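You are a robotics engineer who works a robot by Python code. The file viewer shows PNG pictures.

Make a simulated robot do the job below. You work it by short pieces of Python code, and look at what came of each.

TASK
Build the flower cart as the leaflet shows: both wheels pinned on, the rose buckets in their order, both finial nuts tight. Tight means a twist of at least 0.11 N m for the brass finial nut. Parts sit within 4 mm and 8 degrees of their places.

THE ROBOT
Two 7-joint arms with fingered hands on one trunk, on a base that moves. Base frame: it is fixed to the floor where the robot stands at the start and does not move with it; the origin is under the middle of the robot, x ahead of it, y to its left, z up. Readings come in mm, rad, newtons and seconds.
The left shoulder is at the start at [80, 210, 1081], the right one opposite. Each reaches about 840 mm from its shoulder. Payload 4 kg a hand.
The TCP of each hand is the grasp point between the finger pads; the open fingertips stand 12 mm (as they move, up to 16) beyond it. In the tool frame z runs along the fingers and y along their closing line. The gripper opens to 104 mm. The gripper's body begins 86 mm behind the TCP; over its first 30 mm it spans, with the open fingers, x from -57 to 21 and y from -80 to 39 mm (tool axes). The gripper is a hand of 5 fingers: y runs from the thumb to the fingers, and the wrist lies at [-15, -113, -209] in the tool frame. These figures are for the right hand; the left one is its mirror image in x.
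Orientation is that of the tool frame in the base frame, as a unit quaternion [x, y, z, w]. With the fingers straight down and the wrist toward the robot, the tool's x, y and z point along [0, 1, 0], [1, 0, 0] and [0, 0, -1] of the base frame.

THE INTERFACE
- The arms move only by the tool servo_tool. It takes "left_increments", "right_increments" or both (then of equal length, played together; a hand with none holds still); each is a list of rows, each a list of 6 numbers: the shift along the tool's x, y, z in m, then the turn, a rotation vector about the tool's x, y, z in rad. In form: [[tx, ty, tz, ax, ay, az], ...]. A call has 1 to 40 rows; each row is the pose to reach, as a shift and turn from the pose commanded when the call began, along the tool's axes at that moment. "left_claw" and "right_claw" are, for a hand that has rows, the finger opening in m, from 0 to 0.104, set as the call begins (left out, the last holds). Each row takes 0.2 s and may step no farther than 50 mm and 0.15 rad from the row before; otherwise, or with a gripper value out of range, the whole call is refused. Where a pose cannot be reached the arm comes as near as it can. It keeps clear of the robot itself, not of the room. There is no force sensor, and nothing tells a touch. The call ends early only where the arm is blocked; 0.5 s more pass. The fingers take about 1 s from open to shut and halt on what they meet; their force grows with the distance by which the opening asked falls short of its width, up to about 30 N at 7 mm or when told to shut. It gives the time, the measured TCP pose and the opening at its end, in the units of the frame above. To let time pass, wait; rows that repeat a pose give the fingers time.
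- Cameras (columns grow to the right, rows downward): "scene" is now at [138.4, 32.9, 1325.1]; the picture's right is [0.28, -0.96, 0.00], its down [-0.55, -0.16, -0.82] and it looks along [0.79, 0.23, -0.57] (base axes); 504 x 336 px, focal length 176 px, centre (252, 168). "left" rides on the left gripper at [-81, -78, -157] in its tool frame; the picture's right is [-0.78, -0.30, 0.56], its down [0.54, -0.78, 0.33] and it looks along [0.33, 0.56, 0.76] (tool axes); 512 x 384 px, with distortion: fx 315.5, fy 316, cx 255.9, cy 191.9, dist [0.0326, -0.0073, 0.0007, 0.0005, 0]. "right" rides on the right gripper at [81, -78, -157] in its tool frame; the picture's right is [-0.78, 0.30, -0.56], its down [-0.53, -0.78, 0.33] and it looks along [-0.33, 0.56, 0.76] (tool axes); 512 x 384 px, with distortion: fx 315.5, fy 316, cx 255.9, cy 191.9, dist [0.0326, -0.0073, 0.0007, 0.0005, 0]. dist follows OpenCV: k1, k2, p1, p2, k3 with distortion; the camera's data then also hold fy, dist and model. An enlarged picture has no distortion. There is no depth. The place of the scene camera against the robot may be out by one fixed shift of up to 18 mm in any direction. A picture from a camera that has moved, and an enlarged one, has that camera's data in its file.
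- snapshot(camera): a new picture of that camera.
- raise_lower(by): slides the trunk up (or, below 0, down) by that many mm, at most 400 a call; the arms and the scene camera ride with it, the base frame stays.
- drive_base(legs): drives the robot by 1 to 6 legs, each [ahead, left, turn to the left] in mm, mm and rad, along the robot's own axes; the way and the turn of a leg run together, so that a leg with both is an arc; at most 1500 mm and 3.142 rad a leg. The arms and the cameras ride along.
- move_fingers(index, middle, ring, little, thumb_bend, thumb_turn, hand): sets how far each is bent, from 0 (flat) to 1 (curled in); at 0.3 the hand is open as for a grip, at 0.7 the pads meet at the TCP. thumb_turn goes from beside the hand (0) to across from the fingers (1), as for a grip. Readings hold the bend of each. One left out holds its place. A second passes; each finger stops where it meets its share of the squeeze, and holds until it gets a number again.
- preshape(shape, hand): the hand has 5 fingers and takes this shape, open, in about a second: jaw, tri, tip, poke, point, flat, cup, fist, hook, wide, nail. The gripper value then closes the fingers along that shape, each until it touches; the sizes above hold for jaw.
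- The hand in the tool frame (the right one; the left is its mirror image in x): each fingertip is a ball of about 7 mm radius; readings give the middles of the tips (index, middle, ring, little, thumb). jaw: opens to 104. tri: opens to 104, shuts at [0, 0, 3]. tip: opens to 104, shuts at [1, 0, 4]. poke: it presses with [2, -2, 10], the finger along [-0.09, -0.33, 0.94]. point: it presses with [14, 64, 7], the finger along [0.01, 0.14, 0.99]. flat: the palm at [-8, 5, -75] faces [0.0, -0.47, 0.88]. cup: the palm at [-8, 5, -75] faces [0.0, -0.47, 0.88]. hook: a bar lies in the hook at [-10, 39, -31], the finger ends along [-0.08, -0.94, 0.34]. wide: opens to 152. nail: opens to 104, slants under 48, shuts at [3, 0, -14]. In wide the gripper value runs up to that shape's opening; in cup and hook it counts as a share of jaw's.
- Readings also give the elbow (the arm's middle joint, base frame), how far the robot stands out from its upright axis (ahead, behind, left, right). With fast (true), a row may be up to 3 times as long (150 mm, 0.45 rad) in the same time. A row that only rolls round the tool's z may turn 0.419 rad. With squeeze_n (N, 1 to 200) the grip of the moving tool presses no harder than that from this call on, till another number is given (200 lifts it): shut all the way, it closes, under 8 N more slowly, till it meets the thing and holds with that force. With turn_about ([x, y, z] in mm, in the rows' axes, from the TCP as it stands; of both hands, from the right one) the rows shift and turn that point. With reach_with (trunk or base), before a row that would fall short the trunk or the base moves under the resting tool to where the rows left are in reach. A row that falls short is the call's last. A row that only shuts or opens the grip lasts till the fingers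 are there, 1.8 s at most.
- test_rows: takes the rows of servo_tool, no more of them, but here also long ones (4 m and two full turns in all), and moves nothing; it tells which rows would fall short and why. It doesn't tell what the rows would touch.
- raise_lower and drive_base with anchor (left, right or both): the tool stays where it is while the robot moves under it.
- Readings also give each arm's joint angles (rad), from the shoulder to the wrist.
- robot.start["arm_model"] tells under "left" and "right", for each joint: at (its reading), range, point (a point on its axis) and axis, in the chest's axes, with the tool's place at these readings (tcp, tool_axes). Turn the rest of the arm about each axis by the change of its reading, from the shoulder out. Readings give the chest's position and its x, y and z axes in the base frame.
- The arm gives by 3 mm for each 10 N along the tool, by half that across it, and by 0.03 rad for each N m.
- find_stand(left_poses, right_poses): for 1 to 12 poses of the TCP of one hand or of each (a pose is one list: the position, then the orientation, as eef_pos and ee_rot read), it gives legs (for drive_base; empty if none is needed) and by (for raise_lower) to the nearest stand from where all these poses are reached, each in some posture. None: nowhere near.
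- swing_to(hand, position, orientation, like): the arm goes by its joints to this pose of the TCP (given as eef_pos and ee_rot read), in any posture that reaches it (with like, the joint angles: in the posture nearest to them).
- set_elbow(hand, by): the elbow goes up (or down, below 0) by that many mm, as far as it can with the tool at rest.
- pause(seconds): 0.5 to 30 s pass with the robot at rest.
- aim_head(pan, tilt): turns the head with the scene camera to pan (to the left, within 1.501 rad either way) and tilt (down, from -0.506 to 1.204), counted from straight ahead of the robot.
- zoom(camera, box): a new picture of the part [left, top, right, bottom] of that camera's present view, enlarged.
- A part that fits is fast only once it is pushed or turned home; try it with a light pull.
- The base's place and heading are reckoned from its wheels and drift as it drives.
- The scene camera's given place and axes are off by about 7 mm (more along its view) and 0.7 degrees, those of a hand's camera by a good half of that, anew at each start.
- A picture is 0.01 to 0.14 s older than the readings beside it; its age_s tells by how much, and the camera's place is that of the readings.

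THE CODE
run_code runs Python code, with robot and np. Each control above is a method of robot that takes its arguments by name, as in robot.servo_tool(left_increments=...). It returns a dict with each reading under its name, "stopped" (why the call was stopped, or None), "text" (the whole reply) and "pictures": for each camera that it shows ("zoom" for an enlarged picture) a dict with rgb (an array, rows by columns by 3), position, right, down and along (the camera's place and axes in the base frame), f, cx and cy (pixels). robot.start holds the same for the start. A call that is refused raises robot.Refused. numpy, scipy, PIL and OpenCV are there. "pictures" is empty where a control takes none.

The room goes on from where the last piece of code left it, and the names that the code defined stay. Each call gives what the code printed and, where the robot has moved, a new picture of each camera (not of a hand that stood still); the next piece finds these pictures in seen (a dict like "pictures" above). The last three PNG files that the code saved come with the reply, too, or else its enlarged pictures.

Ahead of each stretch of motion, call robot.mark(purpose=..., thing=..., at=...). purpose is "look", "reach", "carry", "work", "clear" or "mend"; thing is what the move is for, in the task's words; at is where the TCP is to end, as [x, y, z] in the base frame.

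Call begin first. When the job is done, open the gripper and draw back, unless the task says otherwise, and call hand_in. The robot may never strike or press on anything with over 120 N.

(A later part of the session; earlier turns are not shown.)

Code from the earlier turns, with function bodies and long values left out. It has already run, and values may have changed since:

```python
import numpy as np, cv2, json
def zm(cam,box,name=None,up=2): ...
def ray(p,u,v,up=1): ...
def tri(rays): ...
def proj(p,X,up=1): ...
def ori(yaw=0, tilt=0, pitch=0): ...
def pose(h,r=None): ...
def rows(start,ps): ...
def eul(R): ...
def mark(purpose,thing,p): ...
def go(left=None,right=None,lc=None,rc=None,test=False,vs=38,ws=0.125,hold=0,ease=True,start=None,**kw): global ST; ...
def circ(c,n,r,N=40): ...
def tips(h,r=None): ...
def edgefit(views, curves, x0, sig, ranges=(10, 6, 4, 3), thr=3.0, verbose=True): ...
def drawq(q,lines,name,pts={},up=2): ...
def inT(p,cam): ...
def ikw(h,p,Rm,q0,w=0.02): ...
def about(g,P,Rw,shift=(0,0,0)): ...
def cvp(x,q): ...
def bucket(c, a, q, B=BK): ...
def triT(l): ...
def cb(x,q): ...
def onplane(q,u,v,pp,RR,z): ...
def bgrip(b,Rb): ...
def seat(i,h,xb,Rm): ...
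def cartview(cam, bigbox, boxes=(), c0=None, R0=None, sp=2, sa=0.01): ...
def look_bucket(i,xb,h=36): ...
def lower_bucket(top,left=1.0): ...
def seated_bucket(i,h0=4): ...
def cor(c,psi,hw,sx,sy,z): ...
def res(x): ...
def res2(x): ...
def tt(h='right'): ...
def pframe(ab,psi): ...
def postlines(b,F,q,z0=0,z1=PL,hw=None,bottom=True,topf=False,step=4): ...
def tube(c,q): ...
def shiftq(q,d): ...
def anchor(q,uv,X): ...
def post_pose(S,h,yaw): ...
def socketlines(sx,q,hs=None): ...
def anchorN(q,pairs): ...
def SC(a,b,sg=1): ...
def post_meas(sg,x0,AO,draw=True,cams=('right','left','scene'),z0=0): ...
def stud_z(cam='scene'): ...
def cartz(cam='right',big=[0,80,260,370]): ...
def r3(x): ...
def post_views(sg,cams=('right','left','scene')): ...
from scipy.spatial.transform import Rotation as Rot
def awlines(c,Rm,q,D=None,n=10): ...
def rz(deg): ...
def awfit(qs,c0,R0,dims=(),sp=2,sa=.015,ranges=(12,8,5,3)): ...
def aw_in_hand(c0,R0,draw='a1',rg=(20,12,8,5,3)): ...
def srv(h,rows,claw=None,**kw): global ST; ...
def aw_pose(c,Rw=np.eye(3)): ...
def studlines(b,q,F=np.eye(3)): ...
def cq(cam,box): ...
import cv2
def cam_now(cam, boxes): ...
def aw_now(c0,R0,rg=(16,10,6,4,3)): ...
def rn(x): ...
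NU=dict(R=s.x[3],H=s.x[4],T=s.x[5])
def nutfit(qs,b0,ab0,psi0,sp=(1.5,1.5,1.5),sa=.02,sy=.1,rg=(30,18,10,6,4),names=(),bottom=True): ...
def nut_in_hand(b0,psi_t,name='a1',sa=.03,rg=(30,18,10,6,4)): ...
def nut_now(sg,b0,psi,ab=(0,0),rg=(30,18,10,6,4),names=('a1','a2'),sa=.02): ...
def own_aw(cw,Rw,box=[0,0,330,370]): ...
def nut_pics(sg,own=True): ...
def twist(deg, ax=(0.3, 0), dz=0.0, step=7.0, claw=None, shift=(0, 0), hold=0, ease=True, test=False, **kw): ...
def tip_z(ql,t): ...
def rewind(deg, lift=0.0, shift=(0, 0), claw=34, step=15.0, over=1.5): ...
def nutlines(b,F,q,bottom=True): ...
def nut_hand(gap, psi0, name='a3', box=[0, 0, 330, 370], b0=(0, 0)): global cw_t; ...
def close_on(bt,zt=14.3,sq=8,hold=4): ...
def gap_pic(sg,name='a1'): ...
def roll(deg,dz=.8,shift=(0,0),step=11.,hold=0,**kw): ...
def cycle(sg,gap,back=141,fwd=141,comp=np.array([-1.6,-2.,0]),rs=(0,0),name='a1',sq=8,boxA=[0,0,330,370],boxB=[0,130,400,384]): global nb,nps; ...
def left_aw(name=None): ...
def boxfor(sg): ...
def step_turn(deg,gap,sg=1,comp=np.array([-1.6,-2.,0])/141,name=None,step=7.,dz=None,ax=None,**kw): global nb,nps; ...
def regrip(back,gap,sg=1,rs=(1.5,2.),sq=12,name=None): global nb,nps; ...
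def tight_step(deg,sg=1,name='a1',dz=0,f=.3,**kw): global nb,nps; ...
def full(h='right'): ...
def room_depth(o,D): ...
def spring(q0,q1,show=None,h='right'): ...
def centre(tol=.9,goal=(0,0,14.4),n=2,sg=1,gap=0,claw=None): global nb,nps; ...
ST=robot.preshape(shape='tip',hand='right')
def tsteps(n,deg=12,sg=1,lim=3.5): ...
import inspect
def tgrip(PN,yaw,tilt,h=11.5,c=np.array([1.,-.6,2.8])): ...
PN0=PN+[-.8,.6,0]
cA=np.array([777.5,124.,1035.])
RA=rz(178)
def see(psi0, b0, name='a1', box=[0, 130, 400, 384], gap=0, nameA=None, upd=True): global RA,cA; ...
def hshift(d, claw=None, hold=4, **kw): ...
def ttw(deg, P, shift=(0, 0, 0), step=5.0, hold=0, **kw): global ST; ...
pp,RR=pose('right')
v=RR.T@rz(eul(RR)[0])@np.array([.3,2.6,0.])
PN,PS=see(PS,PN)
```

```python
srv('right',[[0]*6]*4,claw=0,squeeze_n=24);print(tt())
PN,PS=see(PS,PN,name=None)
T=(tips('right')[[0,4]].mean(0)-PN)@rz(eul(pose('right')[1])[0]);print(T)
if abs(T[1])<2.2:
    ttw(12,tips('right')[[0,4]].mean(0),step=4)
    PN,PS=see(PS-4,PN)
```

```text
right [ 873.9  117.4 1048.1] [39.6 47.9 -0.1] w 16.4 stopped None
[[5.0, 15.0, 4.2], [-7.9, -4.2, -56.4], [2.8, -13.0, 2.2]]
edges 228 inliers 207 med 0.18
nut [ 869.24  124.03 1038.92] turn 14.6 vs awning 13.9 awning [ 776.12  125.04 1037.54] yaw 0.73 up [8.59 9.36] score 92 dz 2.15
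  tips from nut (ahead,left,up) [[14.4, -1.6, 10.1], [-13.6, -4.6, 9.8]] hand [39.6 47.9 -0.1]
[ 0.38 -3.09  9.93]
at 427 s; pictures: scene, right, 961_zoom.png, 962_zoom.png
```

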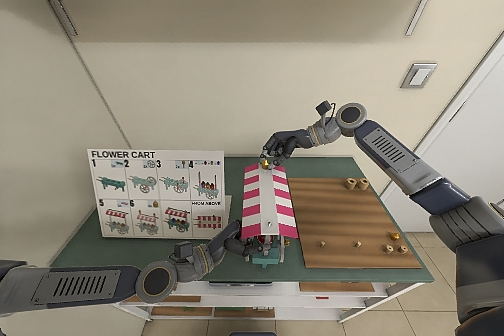

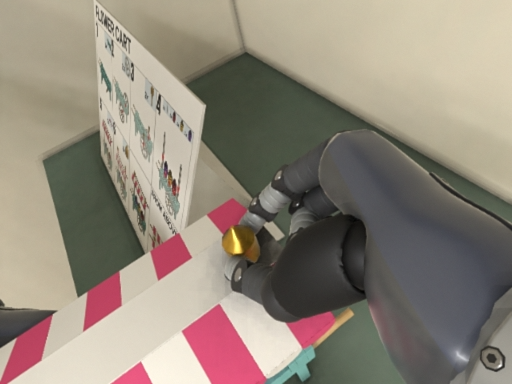

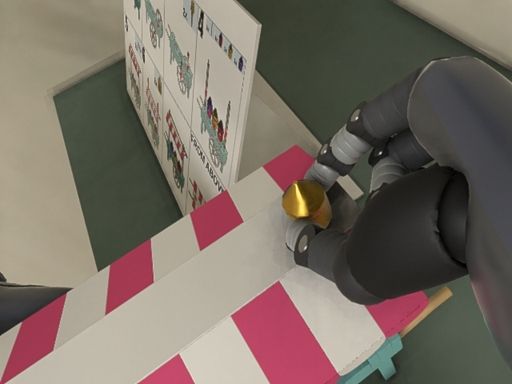

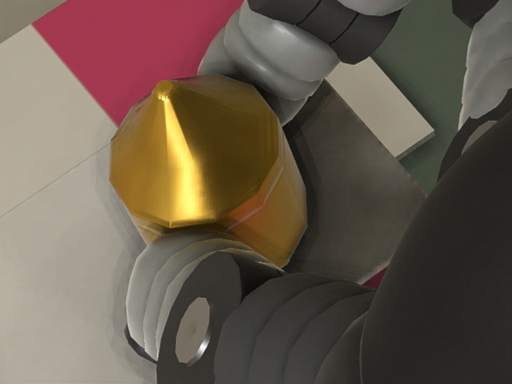

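```python
ttw(12,PN,shift=(0,0,-1.8),step=4)
PN,PS=see(PS-4,PN)
_=zm('scene',[245,140,305,180],'a2')
```

```text
w 16.0 [[1.3, 15.2, 3.5], [-8.3, -2.5, -58.6], [0.7, -13.0, 2.3]] None
edges 204 inliers 180 med 0.19
nut [ 871.06  121.56 1036.32] turn 13.1 vs awning 13.1 awning [ 778.11  123.72 1035.8 ] yaw 0.02 up [13.16  6.23] score 93 dz 1.72
  tips from nut (ahead,left,up) [[13.5, 0.1, 10.9], [-14.7, -1.1, 11.1]] hand [28.3 48.1  0.4]
at 428 s; pictures: scene, right, a1.png, a2.png
```

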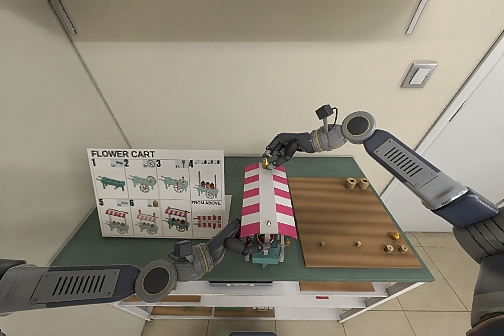

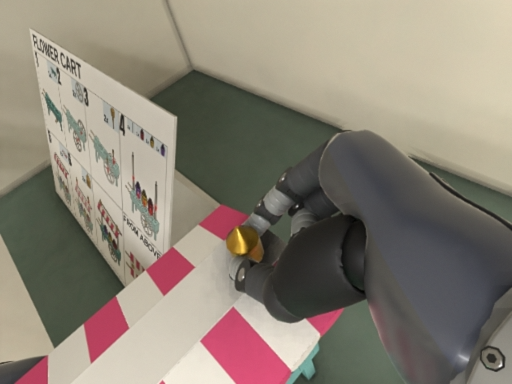

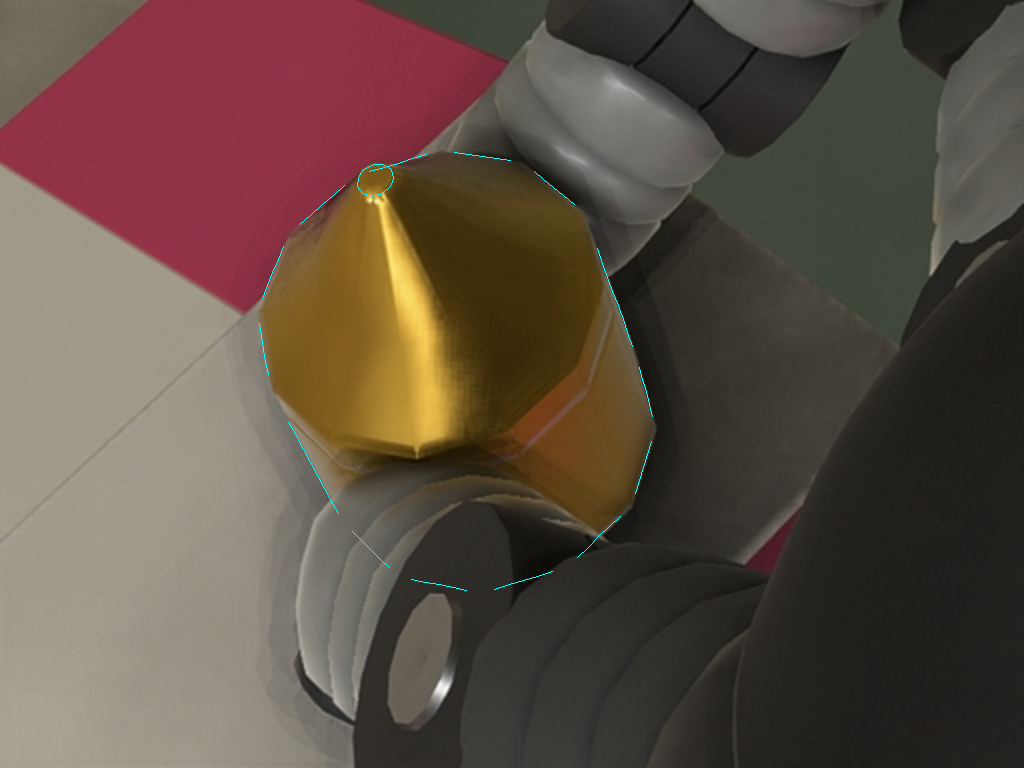

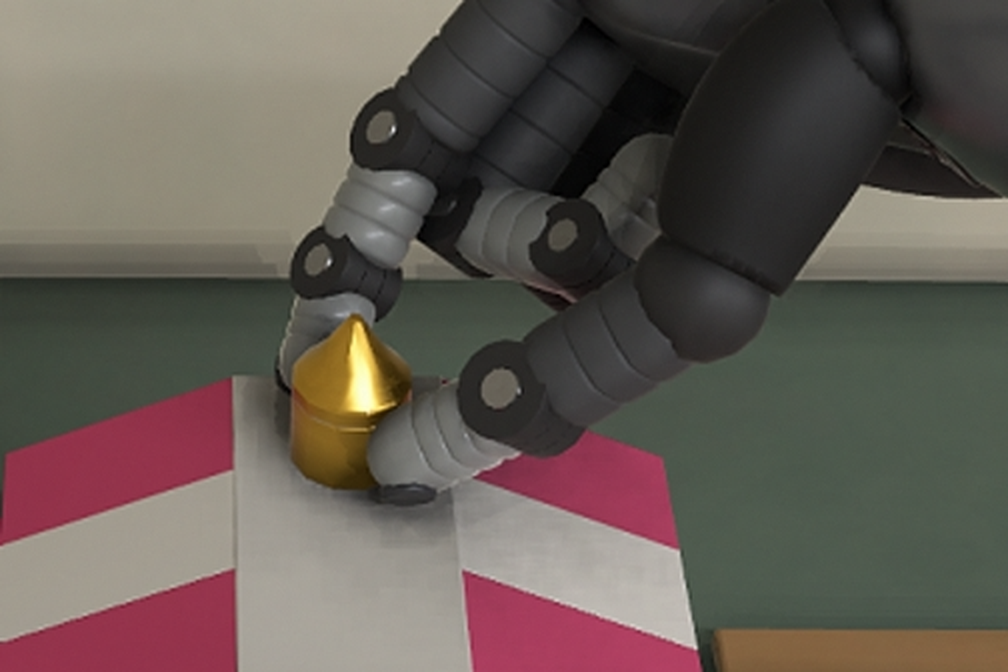

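```python
for k in range(2):
    ttw(9,PN,step=4.5)
    PN,PS=see(PS-3,PN,name='a%d'%(k+1))
    T=tips('right')[[0,4]];d=T[0]-T[1];print('contact line',np.degrees(np.arctan2(d[1],d[0])).round(1),'len',np.linalg.norm(d).round(1),ST['right_bend'])
    T=(T.mean(0)-PN)@rz(eul(pose('right')[1])[0])
    if abs(T[1])>3.2:break
```

```text
w 15.2 [[1.3, 15.2, 3.5], [-8.3, -2.5, -58.6], [-0.6, -13.5, 2.6]] None
edges 180 inliers 160 med 0.2
nut [ 869.79  122.55 1037.06] turn 12.0 vs awning 13.2 awning [ 777.03  126.18 1036.51] yaw -1.15 up [9.65 3.3 ] score 94 dz 1.45
  tips from nut (ahead,left,up) [[13.1, -0.8, 9.3], [-15.6, -2.6, 8.4]] hand [19.4 48.4  0.2]
contact line 23.1 len 28.8 [0.63, 1.0, 1.0, 1.0, 0.64, 1.0]
w 15.5 [[1.3, 15.2, 3.5], [-8.3, -2.5, -58.6], [-1.0, -11.9, 2.1]] None
edges 177 inliers 145 med 0.22
nut [ 869.17  121.78 1036.9 ] turn 11.9 vs awning 13.1 awning [ 776.4   125.15 1036.59] yaw -1.23 up [8.66 0.27] score 89 dz 1.12
  tips from nut (ahead,left,up) [[13.2, -1.0, 9.8], [-13.9, -3.5, 8.9]] hand [10.5 48.3  0.1]
contact line 15.9 len 27.2 [0.63, 1.0, 1.0, 1.0, 0.64, 1.0]
at 430 s; pictures: scene, right, a1.png, a2.png
```

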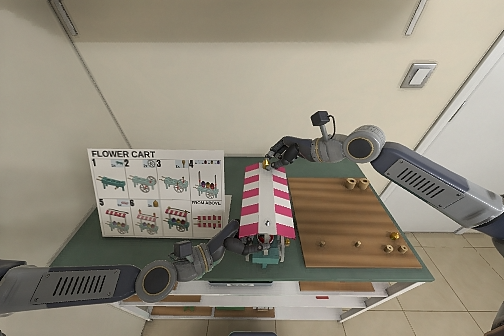

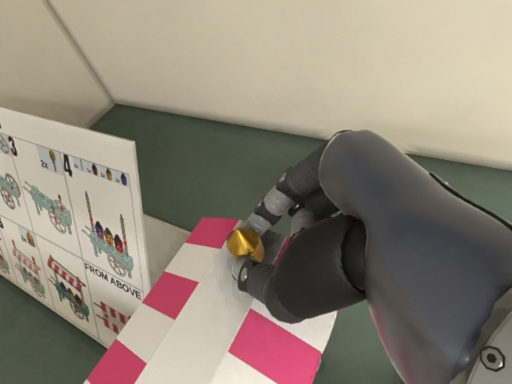

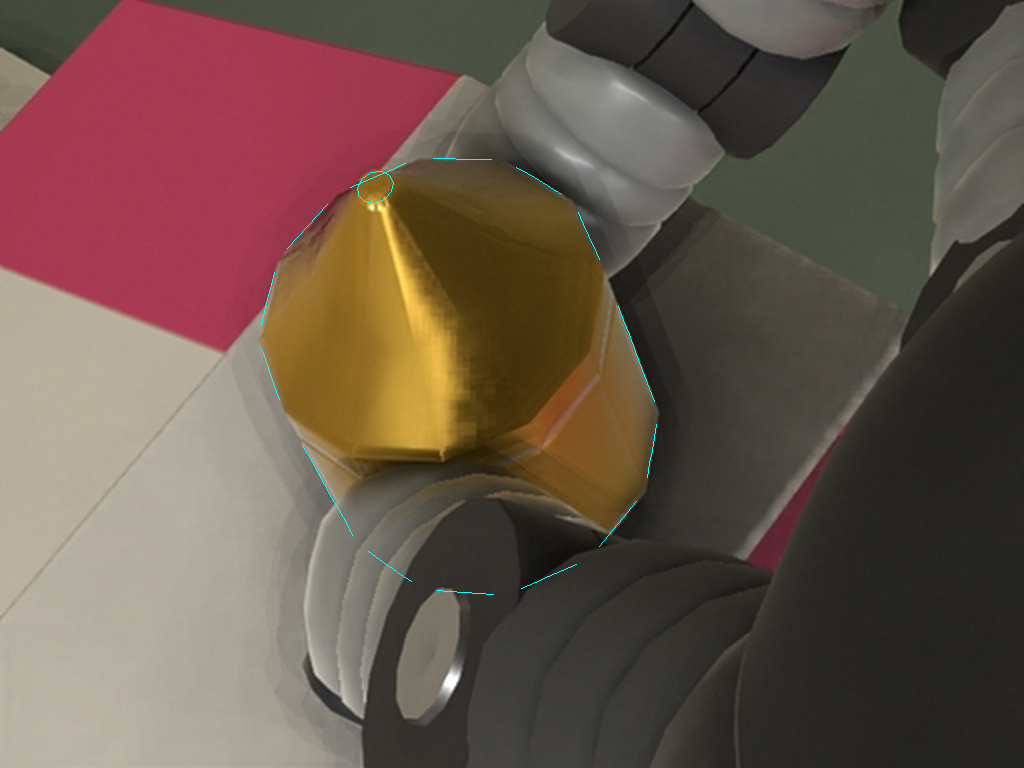

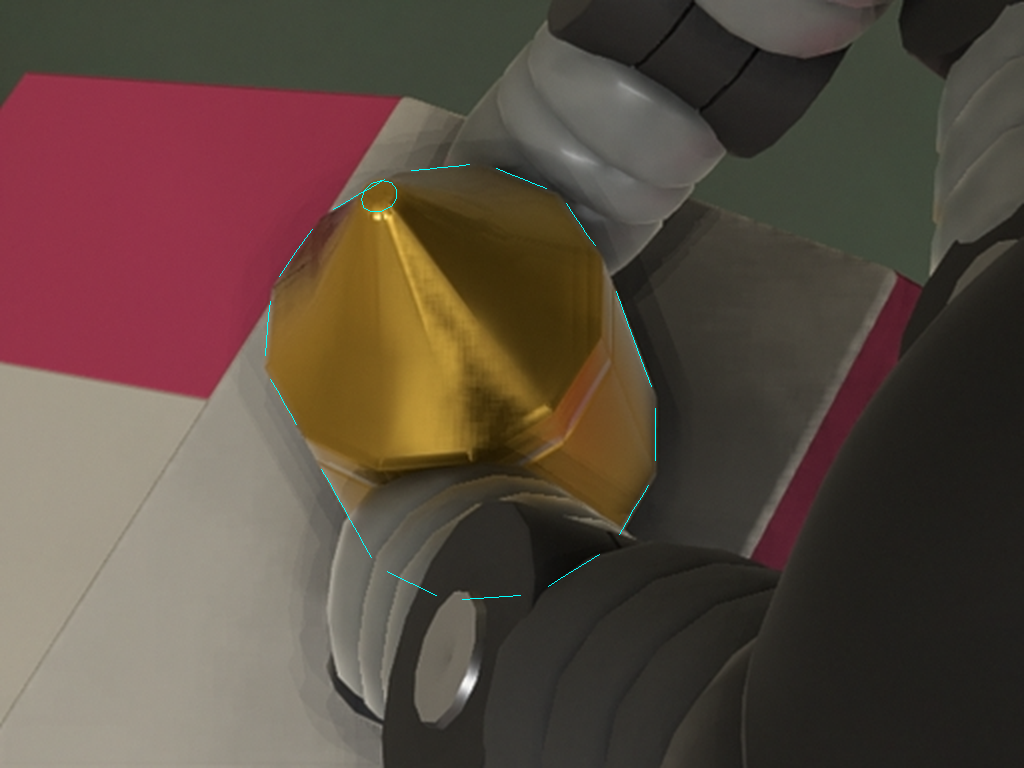

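```python
p0,R0=pose('right');q0=np.array(ST['right_joint angles'])
mark('clear','back brass finial nut',p0)
srv('right',[[0]*6]*3,claw=36);p1,R1=pose('right')
print('spring',(p1-p0).round(2),np.degrees(Rot.from_matrix(R1@R0.T).as_rotvec()).round(2),np.array(ST['right_joint angles'])-q0,tt())
PN,PS=see(PS,PN,name='a1')
```

```text
right [ 868.5  117.5 1048.2] [10.3 48.2  0.1] w 37.7 stopped None
spring [0.55 0.53 0.2 ] [-0.14  0.01 -0.21] [ 0.    0.   -0.    0.   -0.01  0.    0.01] [[0.2, 24.6, 4.8], [-8.4, -4.0, -46.7], [0.9, -29.3, 3.7]]
edges 163 inliers 143 med 0.23
nut [ 868.53  120.06 1035.81] turn 11.6 vs awning 12.8 awning [ 775.78  123.25 1035.44] yaw -1.15 up [ 3.36 -2.04] score 109 dz 0.69
  tips from nut (ahead,left,up) [[24.2, 1.2, 9.4], [-29.7, 0.9, 10.6]] hand [10.3 48.2  0.1]
at 431 s; pictures: scene, right, a1.png
```

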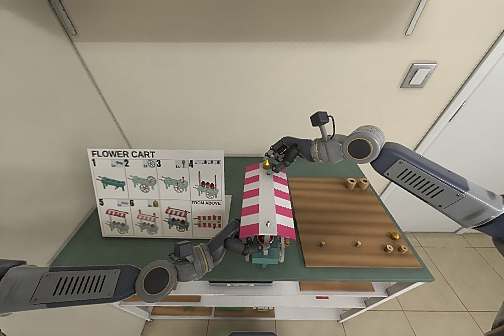

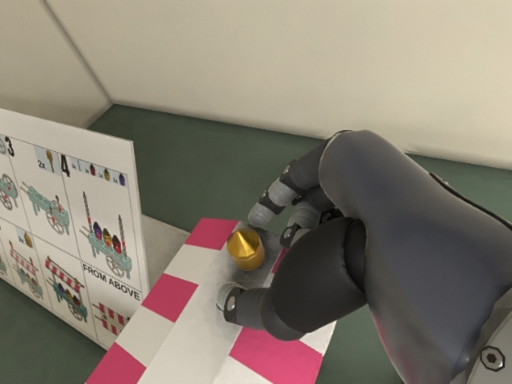

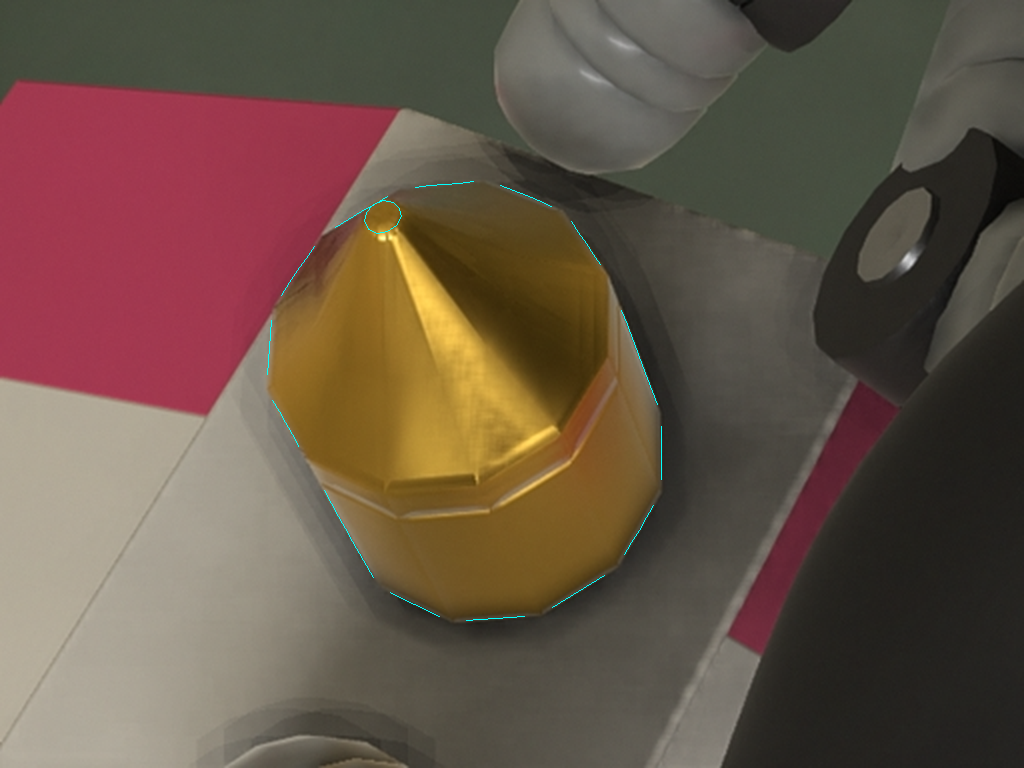

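```python
PK,PSK=PN.copy(),PS
pp,RR=pose('right');N2=np.array([776,-313.9,807.5])
q0=np.array(ST['right_joint angles'])
for yw in (45,60,75,90,105):
    print(yw,end=' ');q0=ikw('right',N2+[0,0,14],ori(yw),q0)
for yw in (150,140,130,110,90,60,40,20,10,0,-10):
    print(yw,end=' ');q0=ikw('right',[683,125,1050],ori(yw),q0)
W=[(pp-RR[:,2]*45+[0,0,8],RR,25),((835,-110,1050),ori(45,22)),(N2+[0,0,72],ori(80))]
t=go(right=W,test=True)
q=inT(zm('scene',[370,215,420,265],'a1'),'scene')
```

```text
45 right q [ 1.54  1.16 -1.47  1.24  1.74 -1.25 -1.2 ] e 0.0 0.0 elb [ 414. -334. 1035.] wr [ 706. -405. 1031.]
60 right q [ 1.44  1.19 -1.44  1.09  1.81 -1.41 -1.47] e 0.0 0.0 elb [ 444. -336. 1043.] wr [ 732. -420. 1031.]
75 right q [ 1.33  1.22 -1.43  0.95  1.85 -1.56 -1.72] e 0.0 0.0 elb [ 476. -336. 1053.] wr [ 761. -428. 1031.]
90 right q [ 1.21  1.26 -1.45  0.81  1.85 -1.7  -1.96] e 0.0 0.0 elb [ 508. -332. 1063.] wr [ 791. -428. 1031.]
105 right q [ 1.11  1.29 -1.48  0.69  1.83 -1.81 -2.21] e 0.0 0.0 elb [ 538. -323. 1073.] wr [ 820. -420. 1031.]
150 right q [ 0.42  1.68 -1.33  1.53  2.33 -1.7  -1.33] e 0.0 0.0 elb [ 690. -193. 1187.] wr [ 789.   81. 1259.]
140 right q [ 0.48  1.69 -1.32  1.59  2.32 -1.6  -1.2 ] e 0.0 0.0 elb [ 680. -211. 1189.] wr [ 780.   63. 1259.]
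130 right q [ 0.55  1.7  -1.32  1.66  2.3  -1.5  -1.06] e 0.0 0.0 elb [ 669. -228. 1193.] wr [ 767.   48. 1259.]
110 right q [ 0.68  1.75 -1.33  1.81  2.24 -1.28 -0.76] e 0.0 0.0 elb [ 643. -258. 1207.] wr [ 736.   23. 1259.]
90 right q [ 0.8   1.86 -1.34  1.96  2.16 -1.06 -0.4 ] e 0.0 0.0 elb [ 615. -277. 1237.] wr [ 698.   11. 1259.]
60 right q [ 0.89  2.14 -1.37  2.14  1.96 -0.79  0.32] e 0.0 0.0 elb [ 571. -268. 1316.] wr [ 639.   19. 1259.]
40 right q [ 0.81  2.16 -1.32  2.22  1.67 -0.96  0.95] e 0.0 0.0 elb [ 585. -253. 1321.] wr [ 606.   41. 1259.]
20 right q [ 0.63  2.16 -1.31  2.22  1.54 -1.27  1.45] e 0.0 0.0 elb [ 617. -220. 1321.] wr [ 581.   72. 1259.]
10 right q [ 0.52  2.16 -1.33  2.2   1.53 -1.42  1.65] e 0.0 0.0 elb [ 634. -197. 1321.] wr [ 574.   91. 1259.]
0 right q [ 0.41  2.16 -1.37  2.17  1.54 -1.56  1.84] e 0.0 0.0 elb [ 647. -173. 1322.] wr [ 569.  110. 1259.]
-10 right q [ 0.31  2.16 -1.41  2.12  1.58 -1.67  2.02] e 0.0 0.0 elb [ 657. -150. 1323.] wr [ 569.  130. 1259.]
19 rows: every row is in reach
right fingertips at the last pose, as now bent (base frame): [[830.0, 41.0, 874.0], [844.0, 15.0, 926.0], [861.0, 16.0, 935.0], [872.0, 16.0, 941.0], [841.0, -13.0, 876.0]]
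at 431 s; pictures: scene, a1.png
```

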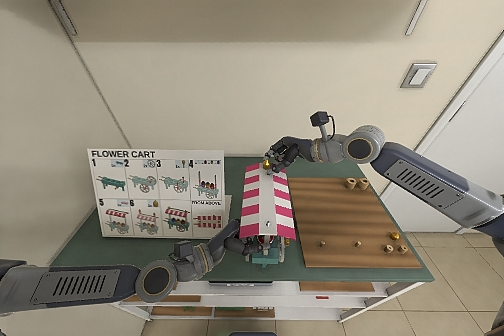

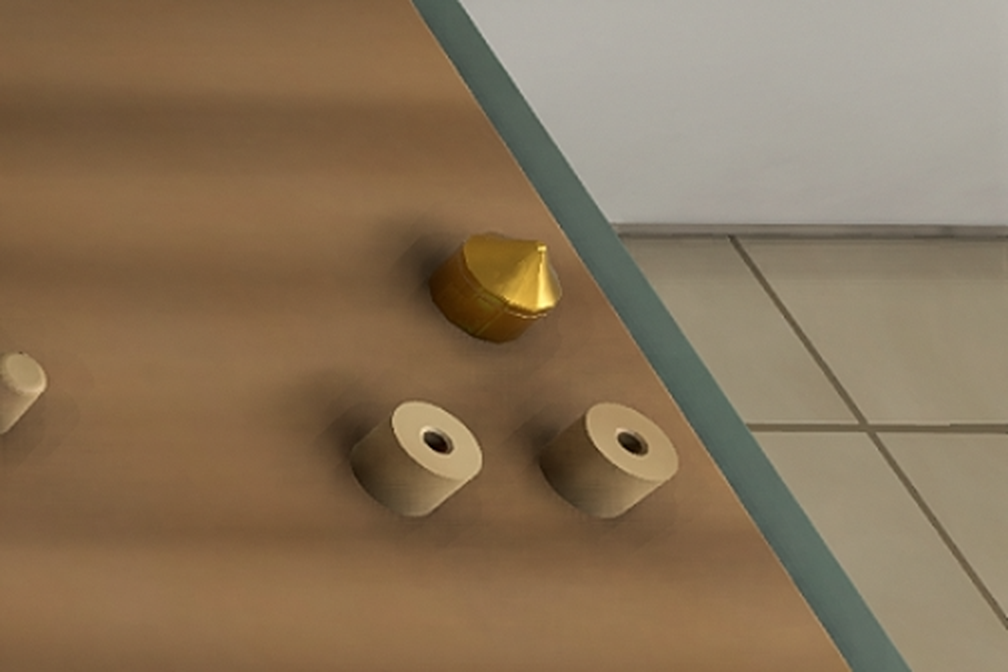

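```python
def score(q,L):
    G=cv2.GaussianBlur(q['rgb'].astype(np.float32),(0,0),.8);gm=np.sqrt((cv2.Sobel(G,-1,1,0)**2+cv2.Sobel(G,-1,0,1)**2).sum(2))
    uv=proj(q,np.vstack(L));return np.minimum(cv2.remap(gm,uv[None,:,0].astype(np.float32),uv[None,:,1].astype(np.float32),cv2.INTER_LINEAR),120).mean()
qs=inT(zm('scene',[384,228,405,244]),'scene')
for ps in (0,7.5,15,22.5):
    x=nutfit([qs],N2,[0,0],np.radians(ps),sp=(3,3,.1),sa=.001,rg=(40,24,14,8,6));L=nutlines(x[:3],pframe(x[3:5],x[5]),qs);print(ps,x[:3],np.degrees(x[5]),score(qs,L))
drawq(qs,L,'a1')
```

```text
edges 41 inliers 29 med 0.47
0 [ 775.86 -314.05  807.5 ] 21.035204686596355 68.18199
edges 42 inliers 29 med 0.51
7.5 [ 775.86 -314.04  807.5 ] 20.29909500293201 68.230095
edges 40 inliers 27 med 0.52
15 [ 775.84 -314.07  807.5 ] 20.378640712331055 68.336464
edges 45 inliers 37 med 0.39
22.5 [ 775.85 -314.09  807.5 ] -6.787336187824516 67.476425
at 431 s; pictures: a1.png
```

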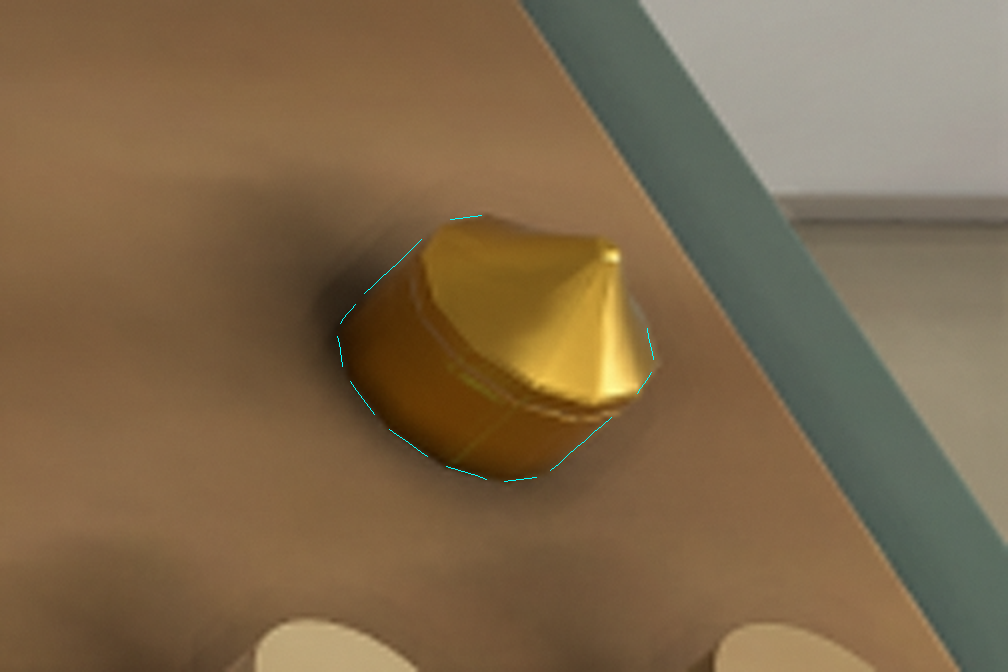

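```python
N2=np.array([775.9,-314.05,807.5]);pp,RR=pose('right')
mark('reach','front brass finial nut',N2+[0,0,14])
W=[(pp-RR[:,2]*45+[0,0,8],RR,25),((835,-110,1050),ori(40,22)),(N2+[0,0,68],ori(67))]
go(right=W)
ST=robot.preshape(shape='tri',hand='right');print(tt())
qh=inT(zm('right',[215,150,315,225],'a1'),'right')
```

```text
19 rows
right [ 774.4 -312.   876.3] [66.6 -0.1  0. ] w 32.8 q [ 1.4   1.22 -1.27  1.11  1.76 -1.61 -1.47] elb [ 455. -334. 1049.]
  err [-1.5  2.   0.8] [-0.04 -0.11 -0.38]
[[4.4, 57.9, 3.2], [-9.2, 55.1, 4.4], [0.3, -58.4, 1.3]]
at 437 s; pictures: scene, right, a1.png
```

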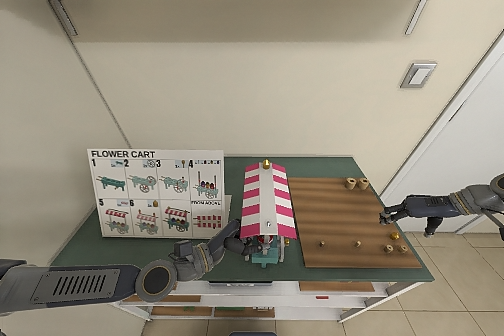

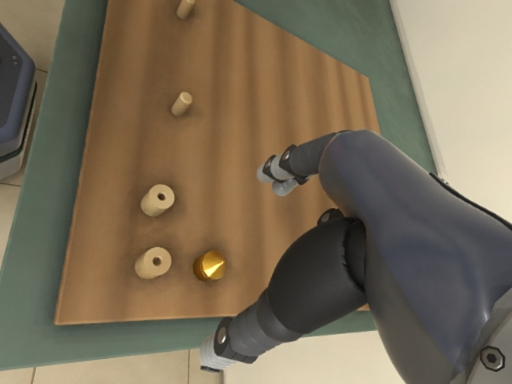

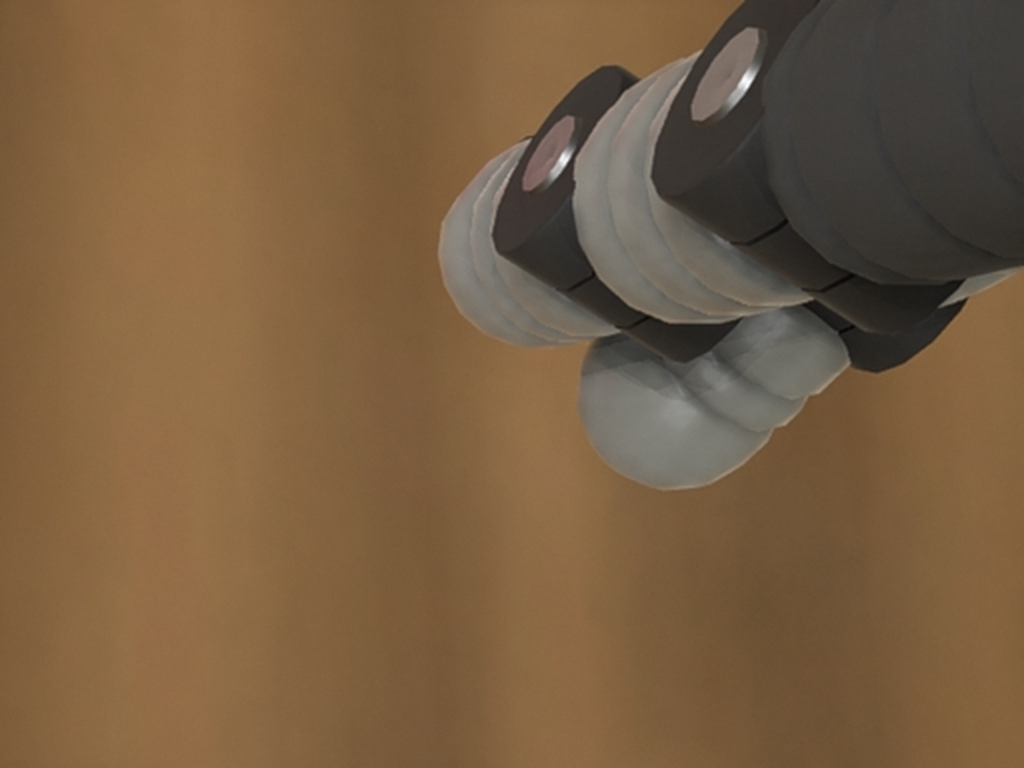

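```python
qh=inT(zm('right',[170,236,250,296]),'right')
for ps in (10,22,34):
    x=nutfit([qh],N2,[0,0],np.radians(ps),sp=(3,3,.1),sa=.001,rg=(40,24,14,8,6));L=nutlines(x[:3],pframe(x[3:5],x[5]),qh);print(ps,x[:3],np.degrees(x[5]),score(qh,L))
x=nutfit([qh,qs],x[:3],[0,0],np.radians(22),sp=(3,3,3),sa=.001,rg=(24,14,8,6),names=('a1','a2'));print(x[:3],np.degrees(x[5]))
```

```text
edges 75 inliers 54 med 0.39
10 [ 777.56 -313.36  807.51] -2.2605365276668246 84.64349
edges 75 inliers 61 med 0.24
22 [ 777.58 -313.34  807.47] 26.33535692560021 85.36451
edges 75 inliers 62 med 0.22
34 [ 777.58 -313.34  807.48] 26.25203366511079 85.43543
edges 104 inliers 72 med 0.49
[ 777.85 -313.24  806.89] 25.882192087773827
at 438 s; pictures: a1.png, a2.png
```

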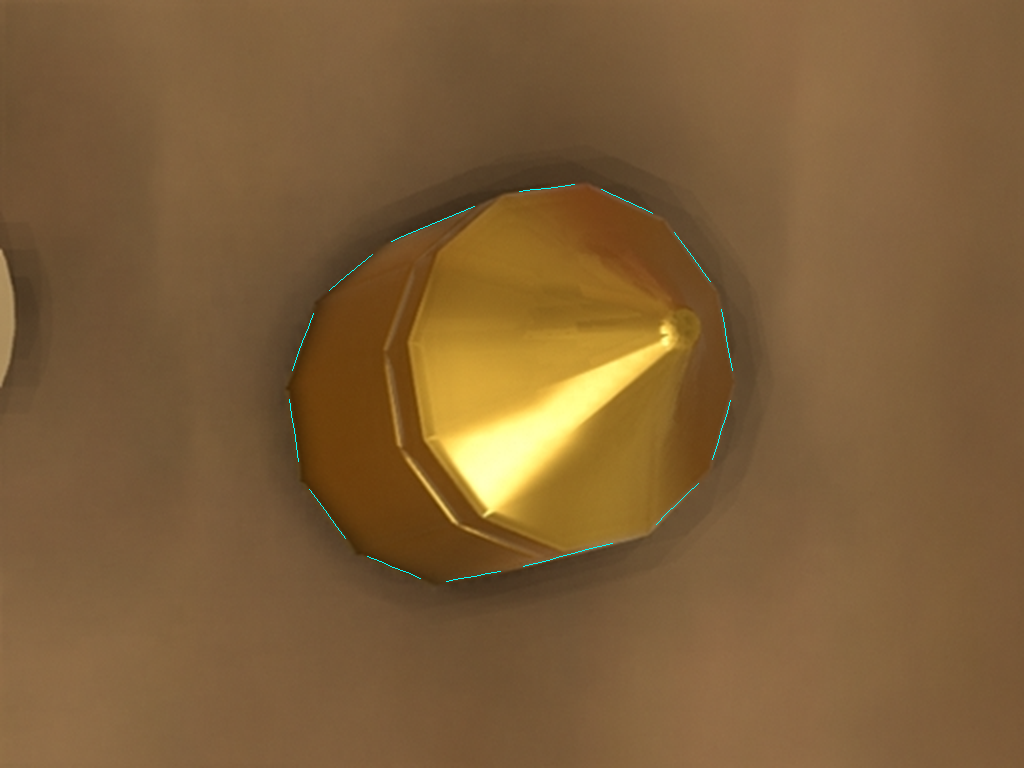

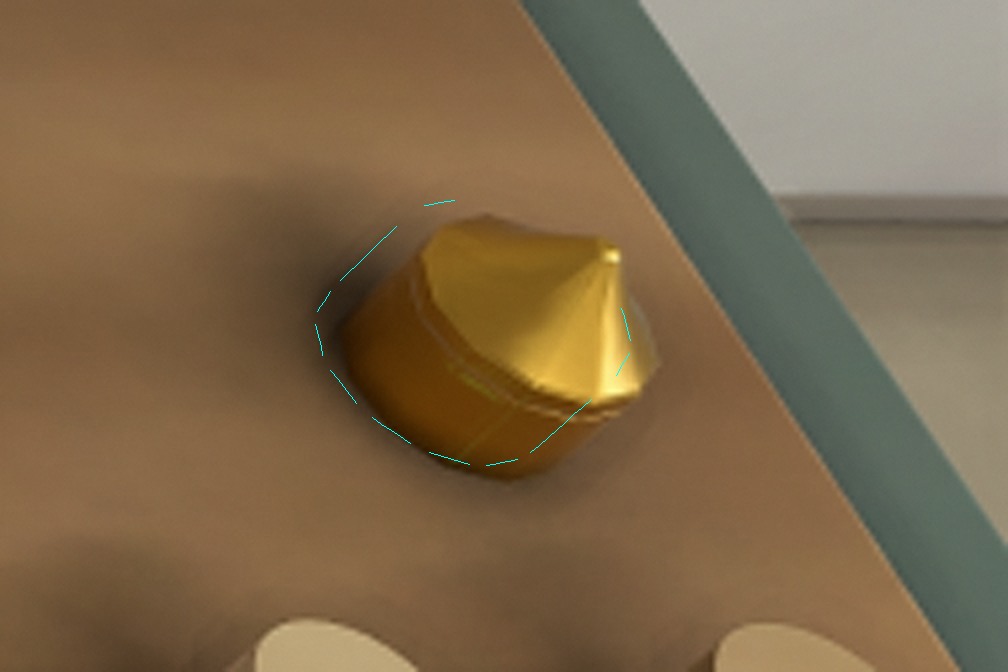

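```python
N2=np.array([777.6,-313.35,807.5]);R2=ori(71.2)
go(right=[(N2+[0,0,42],R2,14),(N2+[0,0,14.2],R2,10)],rc=36)
print(tt())
nb,at,nps=nut_in_hand(np.array([0,0,14.2]),np.radians(15),sa=.002)
```

```text
7 rows
right [ 778.6 -312.9  821.8] [71.2 -0.   0.1] w 31.4 q [ 1.34  1.16 -1.32  0.98  1.74 -1.58 -1.64] elb [ 471. -329. 1036.]
  err [1.  0.4 0.1] [ 0.11 -0.04  0.01]
[[7.7, 20.9, 3.3], [-8.9, 21.3, 3.2], [1.1, -19.4, 2.4]]
edges 55 inliers 51 med 0.04
nut foot in tool [-0.31 -1.65 13.65] axis [ 0.  0. -1.] yaw rel 15.452942907862145
at 439 s; pictures: scene, right, a1.png
```

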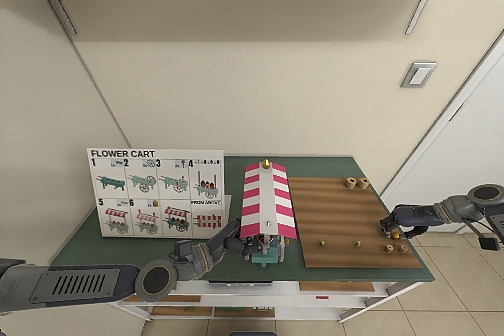

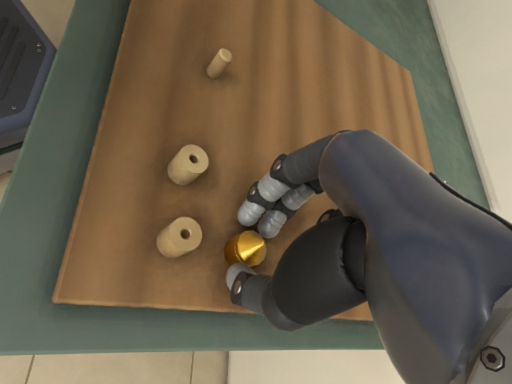

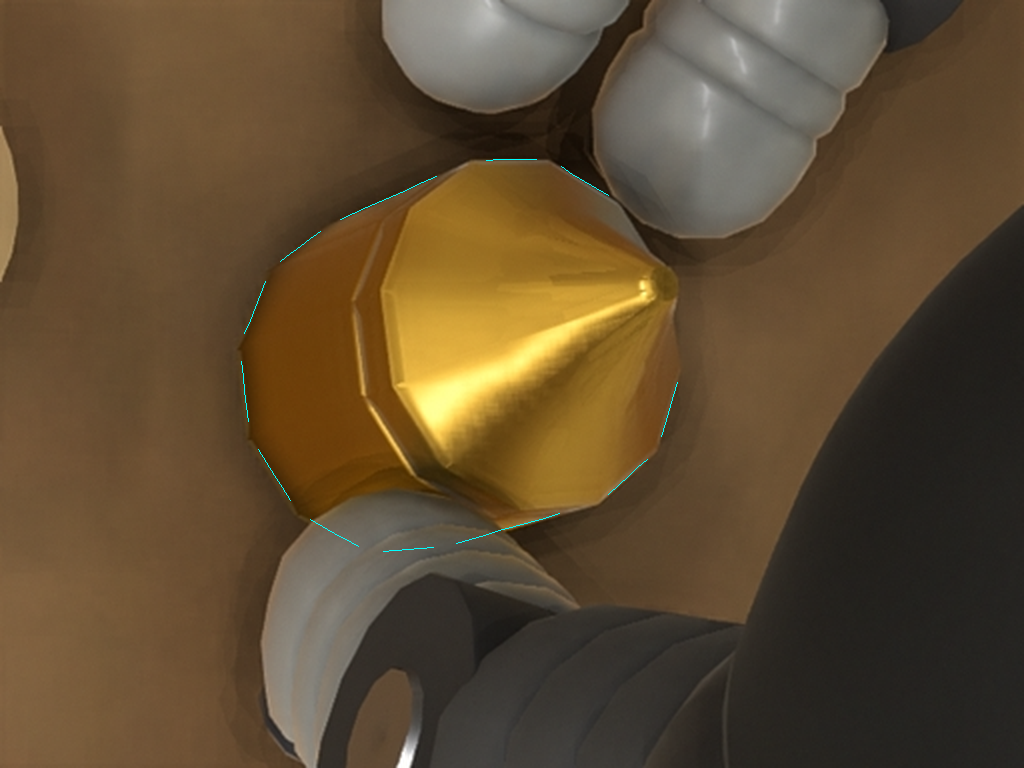

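```python
srv('right',[[0,-.8,0,0,0,0]]*5,claw=0,squeeze_n=8);print(tt())
nb,at,nps=nut_in_hand(nb+[0,1,0],nps,sa=.01)
ql=inT(zm('left',[335,125,415,185],'a2'),'left');qs=inT(zm('scene',[253,213,283,233],'a3'),'scene')
left_aw()
```

```text
right [ 778.5 -313.9  822.1] [71.1 -0.   0.1] w 13.4 stopped None
[[8.2, 13.3, 4.5], [-9.9, 9.1, 3.2], [0.0, -16.2, 3.2]]
edges 55 inliers 48 med 0.21
nut foot in tool [ 1.54 -0.32 14.87] axis [-0. -0. -1.] yaw rel 17.326349331666787
edges 216 inliers 154 med 0.41
awning by left: centre [ 771.09  127.14 1034.94] turn [ 5.58  0.32 -1.13]
at 442 s; pictures: scene, right, a1.png, a2.png, a3.png
```

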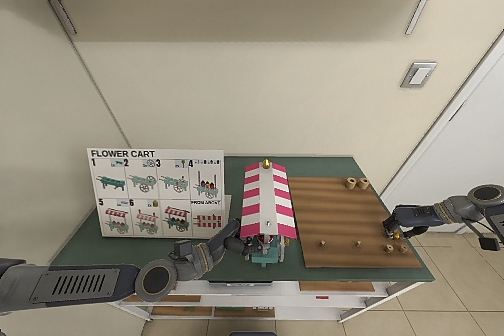

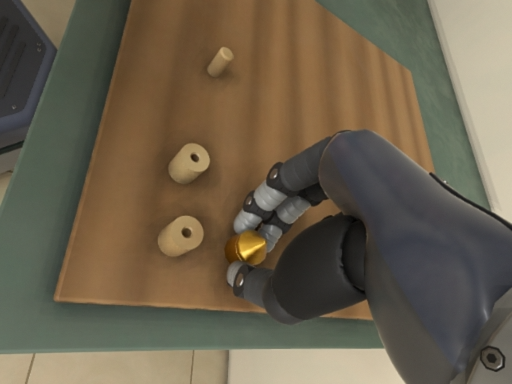

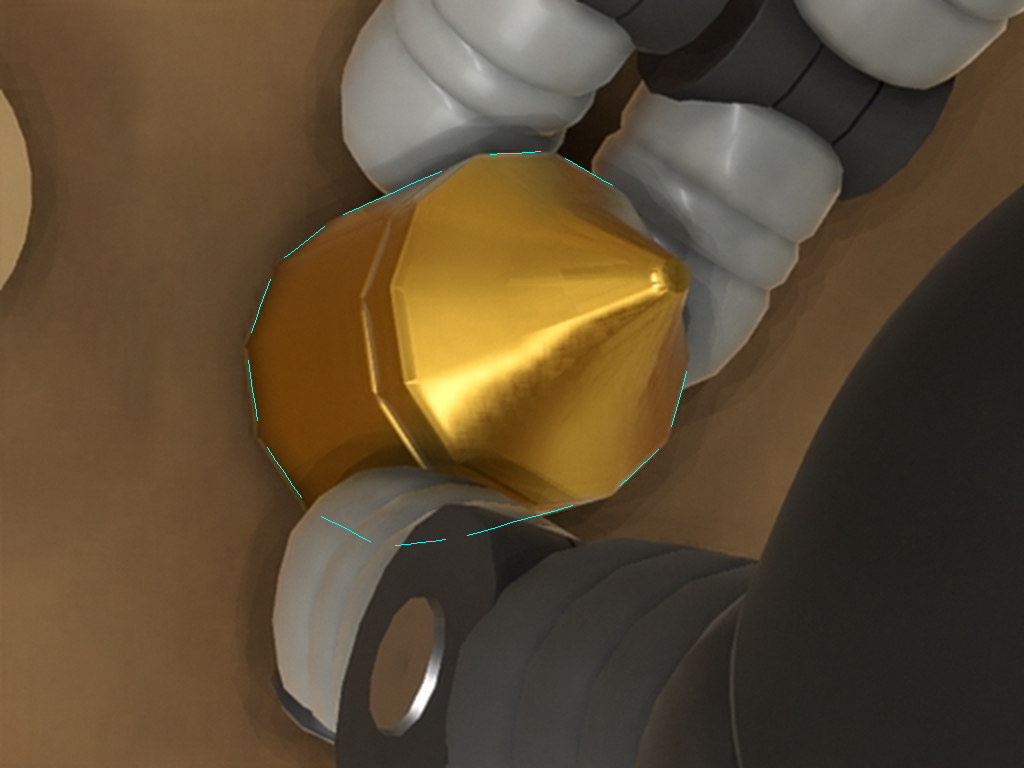

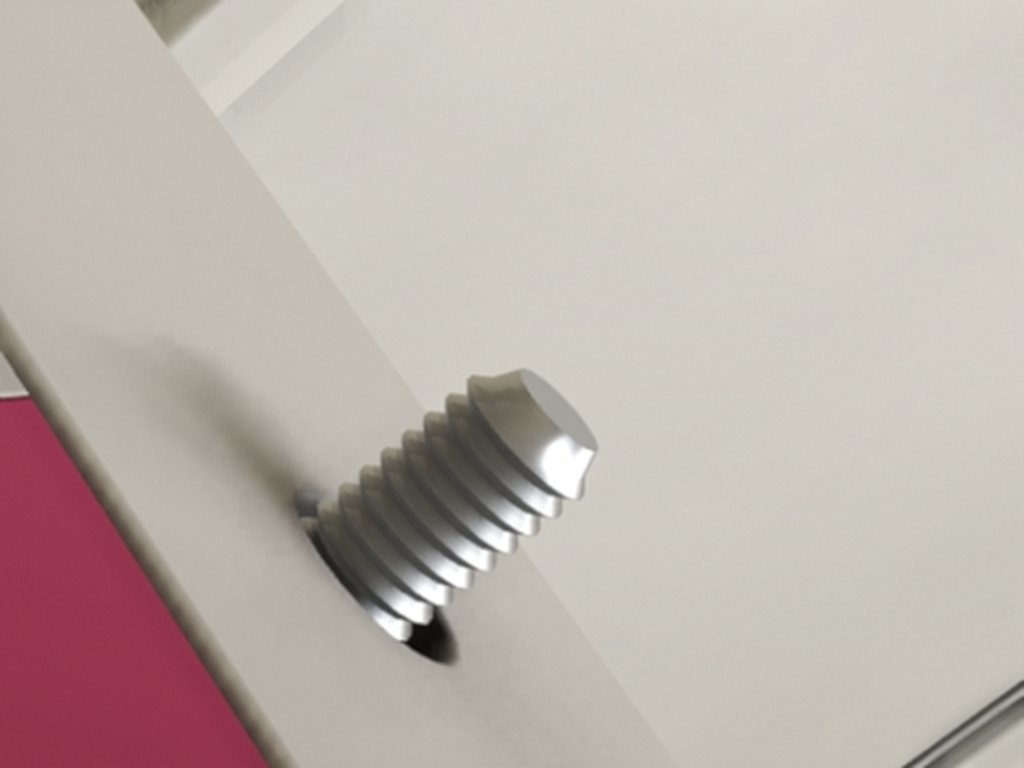

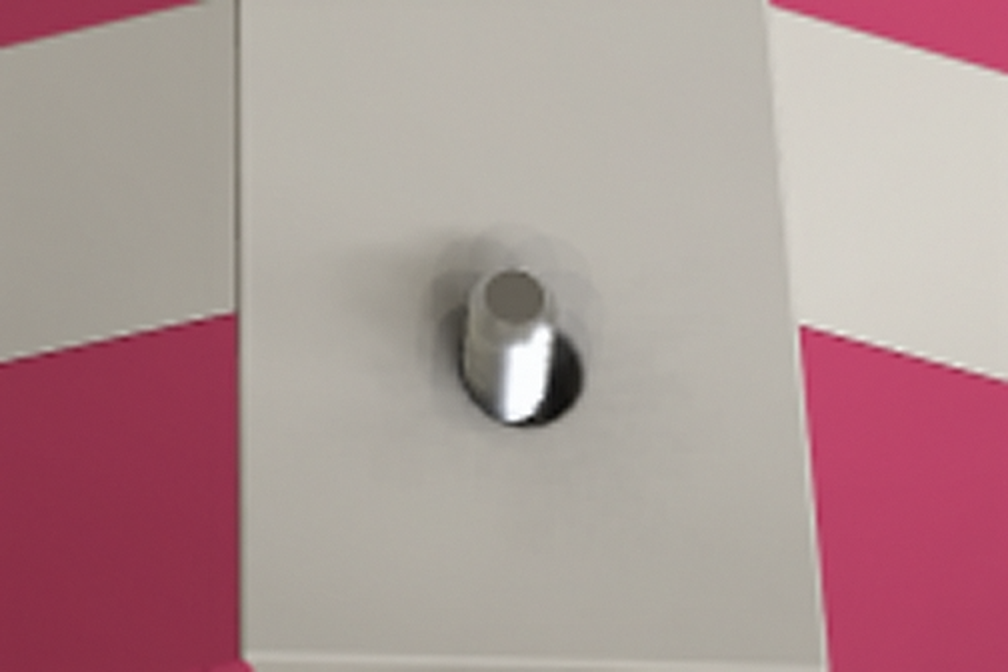

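```python
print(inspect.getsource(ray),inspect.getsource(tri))
def ray2(q,u,v,up=2):
    d=q['along']+((u+.5)/up-.5-q['cx'])/q['f']*q['right']+((v+.5)/up-.5-q['cy'])/q['f']*q['down'];return q['position'],d/np.linalg.norm(d)
def tri2(rs):
    A=sum(np.eye(3)-np.outer(d,d) for o,d in rs);b=sum((np.eye(3)-np.outer(d,d))@o for o,d in rs);X=np.linalg.solve(A,b)
    return X,[np.linalg.norm(np.cross(X-o,d)).round(2) for o,d in rs]
rl,rs_=ray2(ql,560,411),ray2(qs,514,294);print(tri2([rl,rs_]),rl,rs_)
qa=inT(zm('scene',[222,155,312,240]),'scene');c,Rm,_=awfit([qa],cA,RA,sp=3,sa=.01);print('scene',c,np.degrees(Rot.from_matrix(Rm@rz(180).T).as_rotvec()));drawq(qa,awlines(c,Rm,qa),'a1')
qb=inT(zm('left',[150,0,440,310]),'left');c,Rm,_=awfit([qb],cA,RA,sp=3,sa=.01,ranges=(16,10,5,3));print('left',c,np.degrees(Rot.from_matrix(Rm@rz(180).T).as_rotvec()));drawq(qb,awlines(c,Rm,qb),'a2')
print(pose('left')[0],eul(pose('left')[1]),tt('left'))
```

```text
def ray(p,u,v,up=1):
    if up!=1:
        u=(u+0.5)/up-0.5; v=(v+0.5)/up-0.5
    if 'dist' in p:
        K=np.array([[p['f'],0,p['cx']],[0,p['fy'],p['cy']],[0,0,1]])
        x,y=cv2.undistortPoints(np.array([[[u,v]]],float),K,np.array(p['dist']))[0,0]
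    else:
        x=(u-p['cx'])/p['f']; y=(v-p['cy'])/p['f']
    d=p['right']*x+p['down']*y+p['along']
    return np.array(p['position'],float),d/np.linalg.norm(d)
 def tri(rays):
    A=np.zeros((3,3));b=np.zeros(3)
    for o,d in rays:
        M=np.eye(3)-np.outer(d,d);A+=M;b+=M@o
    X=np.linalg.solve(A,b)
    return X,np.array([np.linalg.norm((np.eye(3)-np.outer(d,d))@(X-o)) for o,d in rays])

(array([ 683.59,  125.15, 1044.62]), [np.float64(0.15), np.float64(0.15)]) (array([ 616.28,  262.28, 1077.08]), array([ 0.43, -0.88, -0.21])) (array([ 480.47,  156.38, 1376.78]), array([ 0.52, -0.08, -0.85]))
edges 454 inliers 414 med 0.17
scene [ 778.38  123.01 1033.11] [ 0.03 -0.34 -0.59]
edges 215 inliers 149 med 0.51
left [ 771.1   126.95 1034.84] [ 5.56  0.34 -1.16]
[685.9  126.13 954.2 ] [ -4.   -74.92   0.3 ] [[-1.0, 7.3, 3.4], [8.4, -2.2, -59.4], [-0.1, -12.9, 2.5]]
at 442 s; pictures: a1.png, a2.png
```

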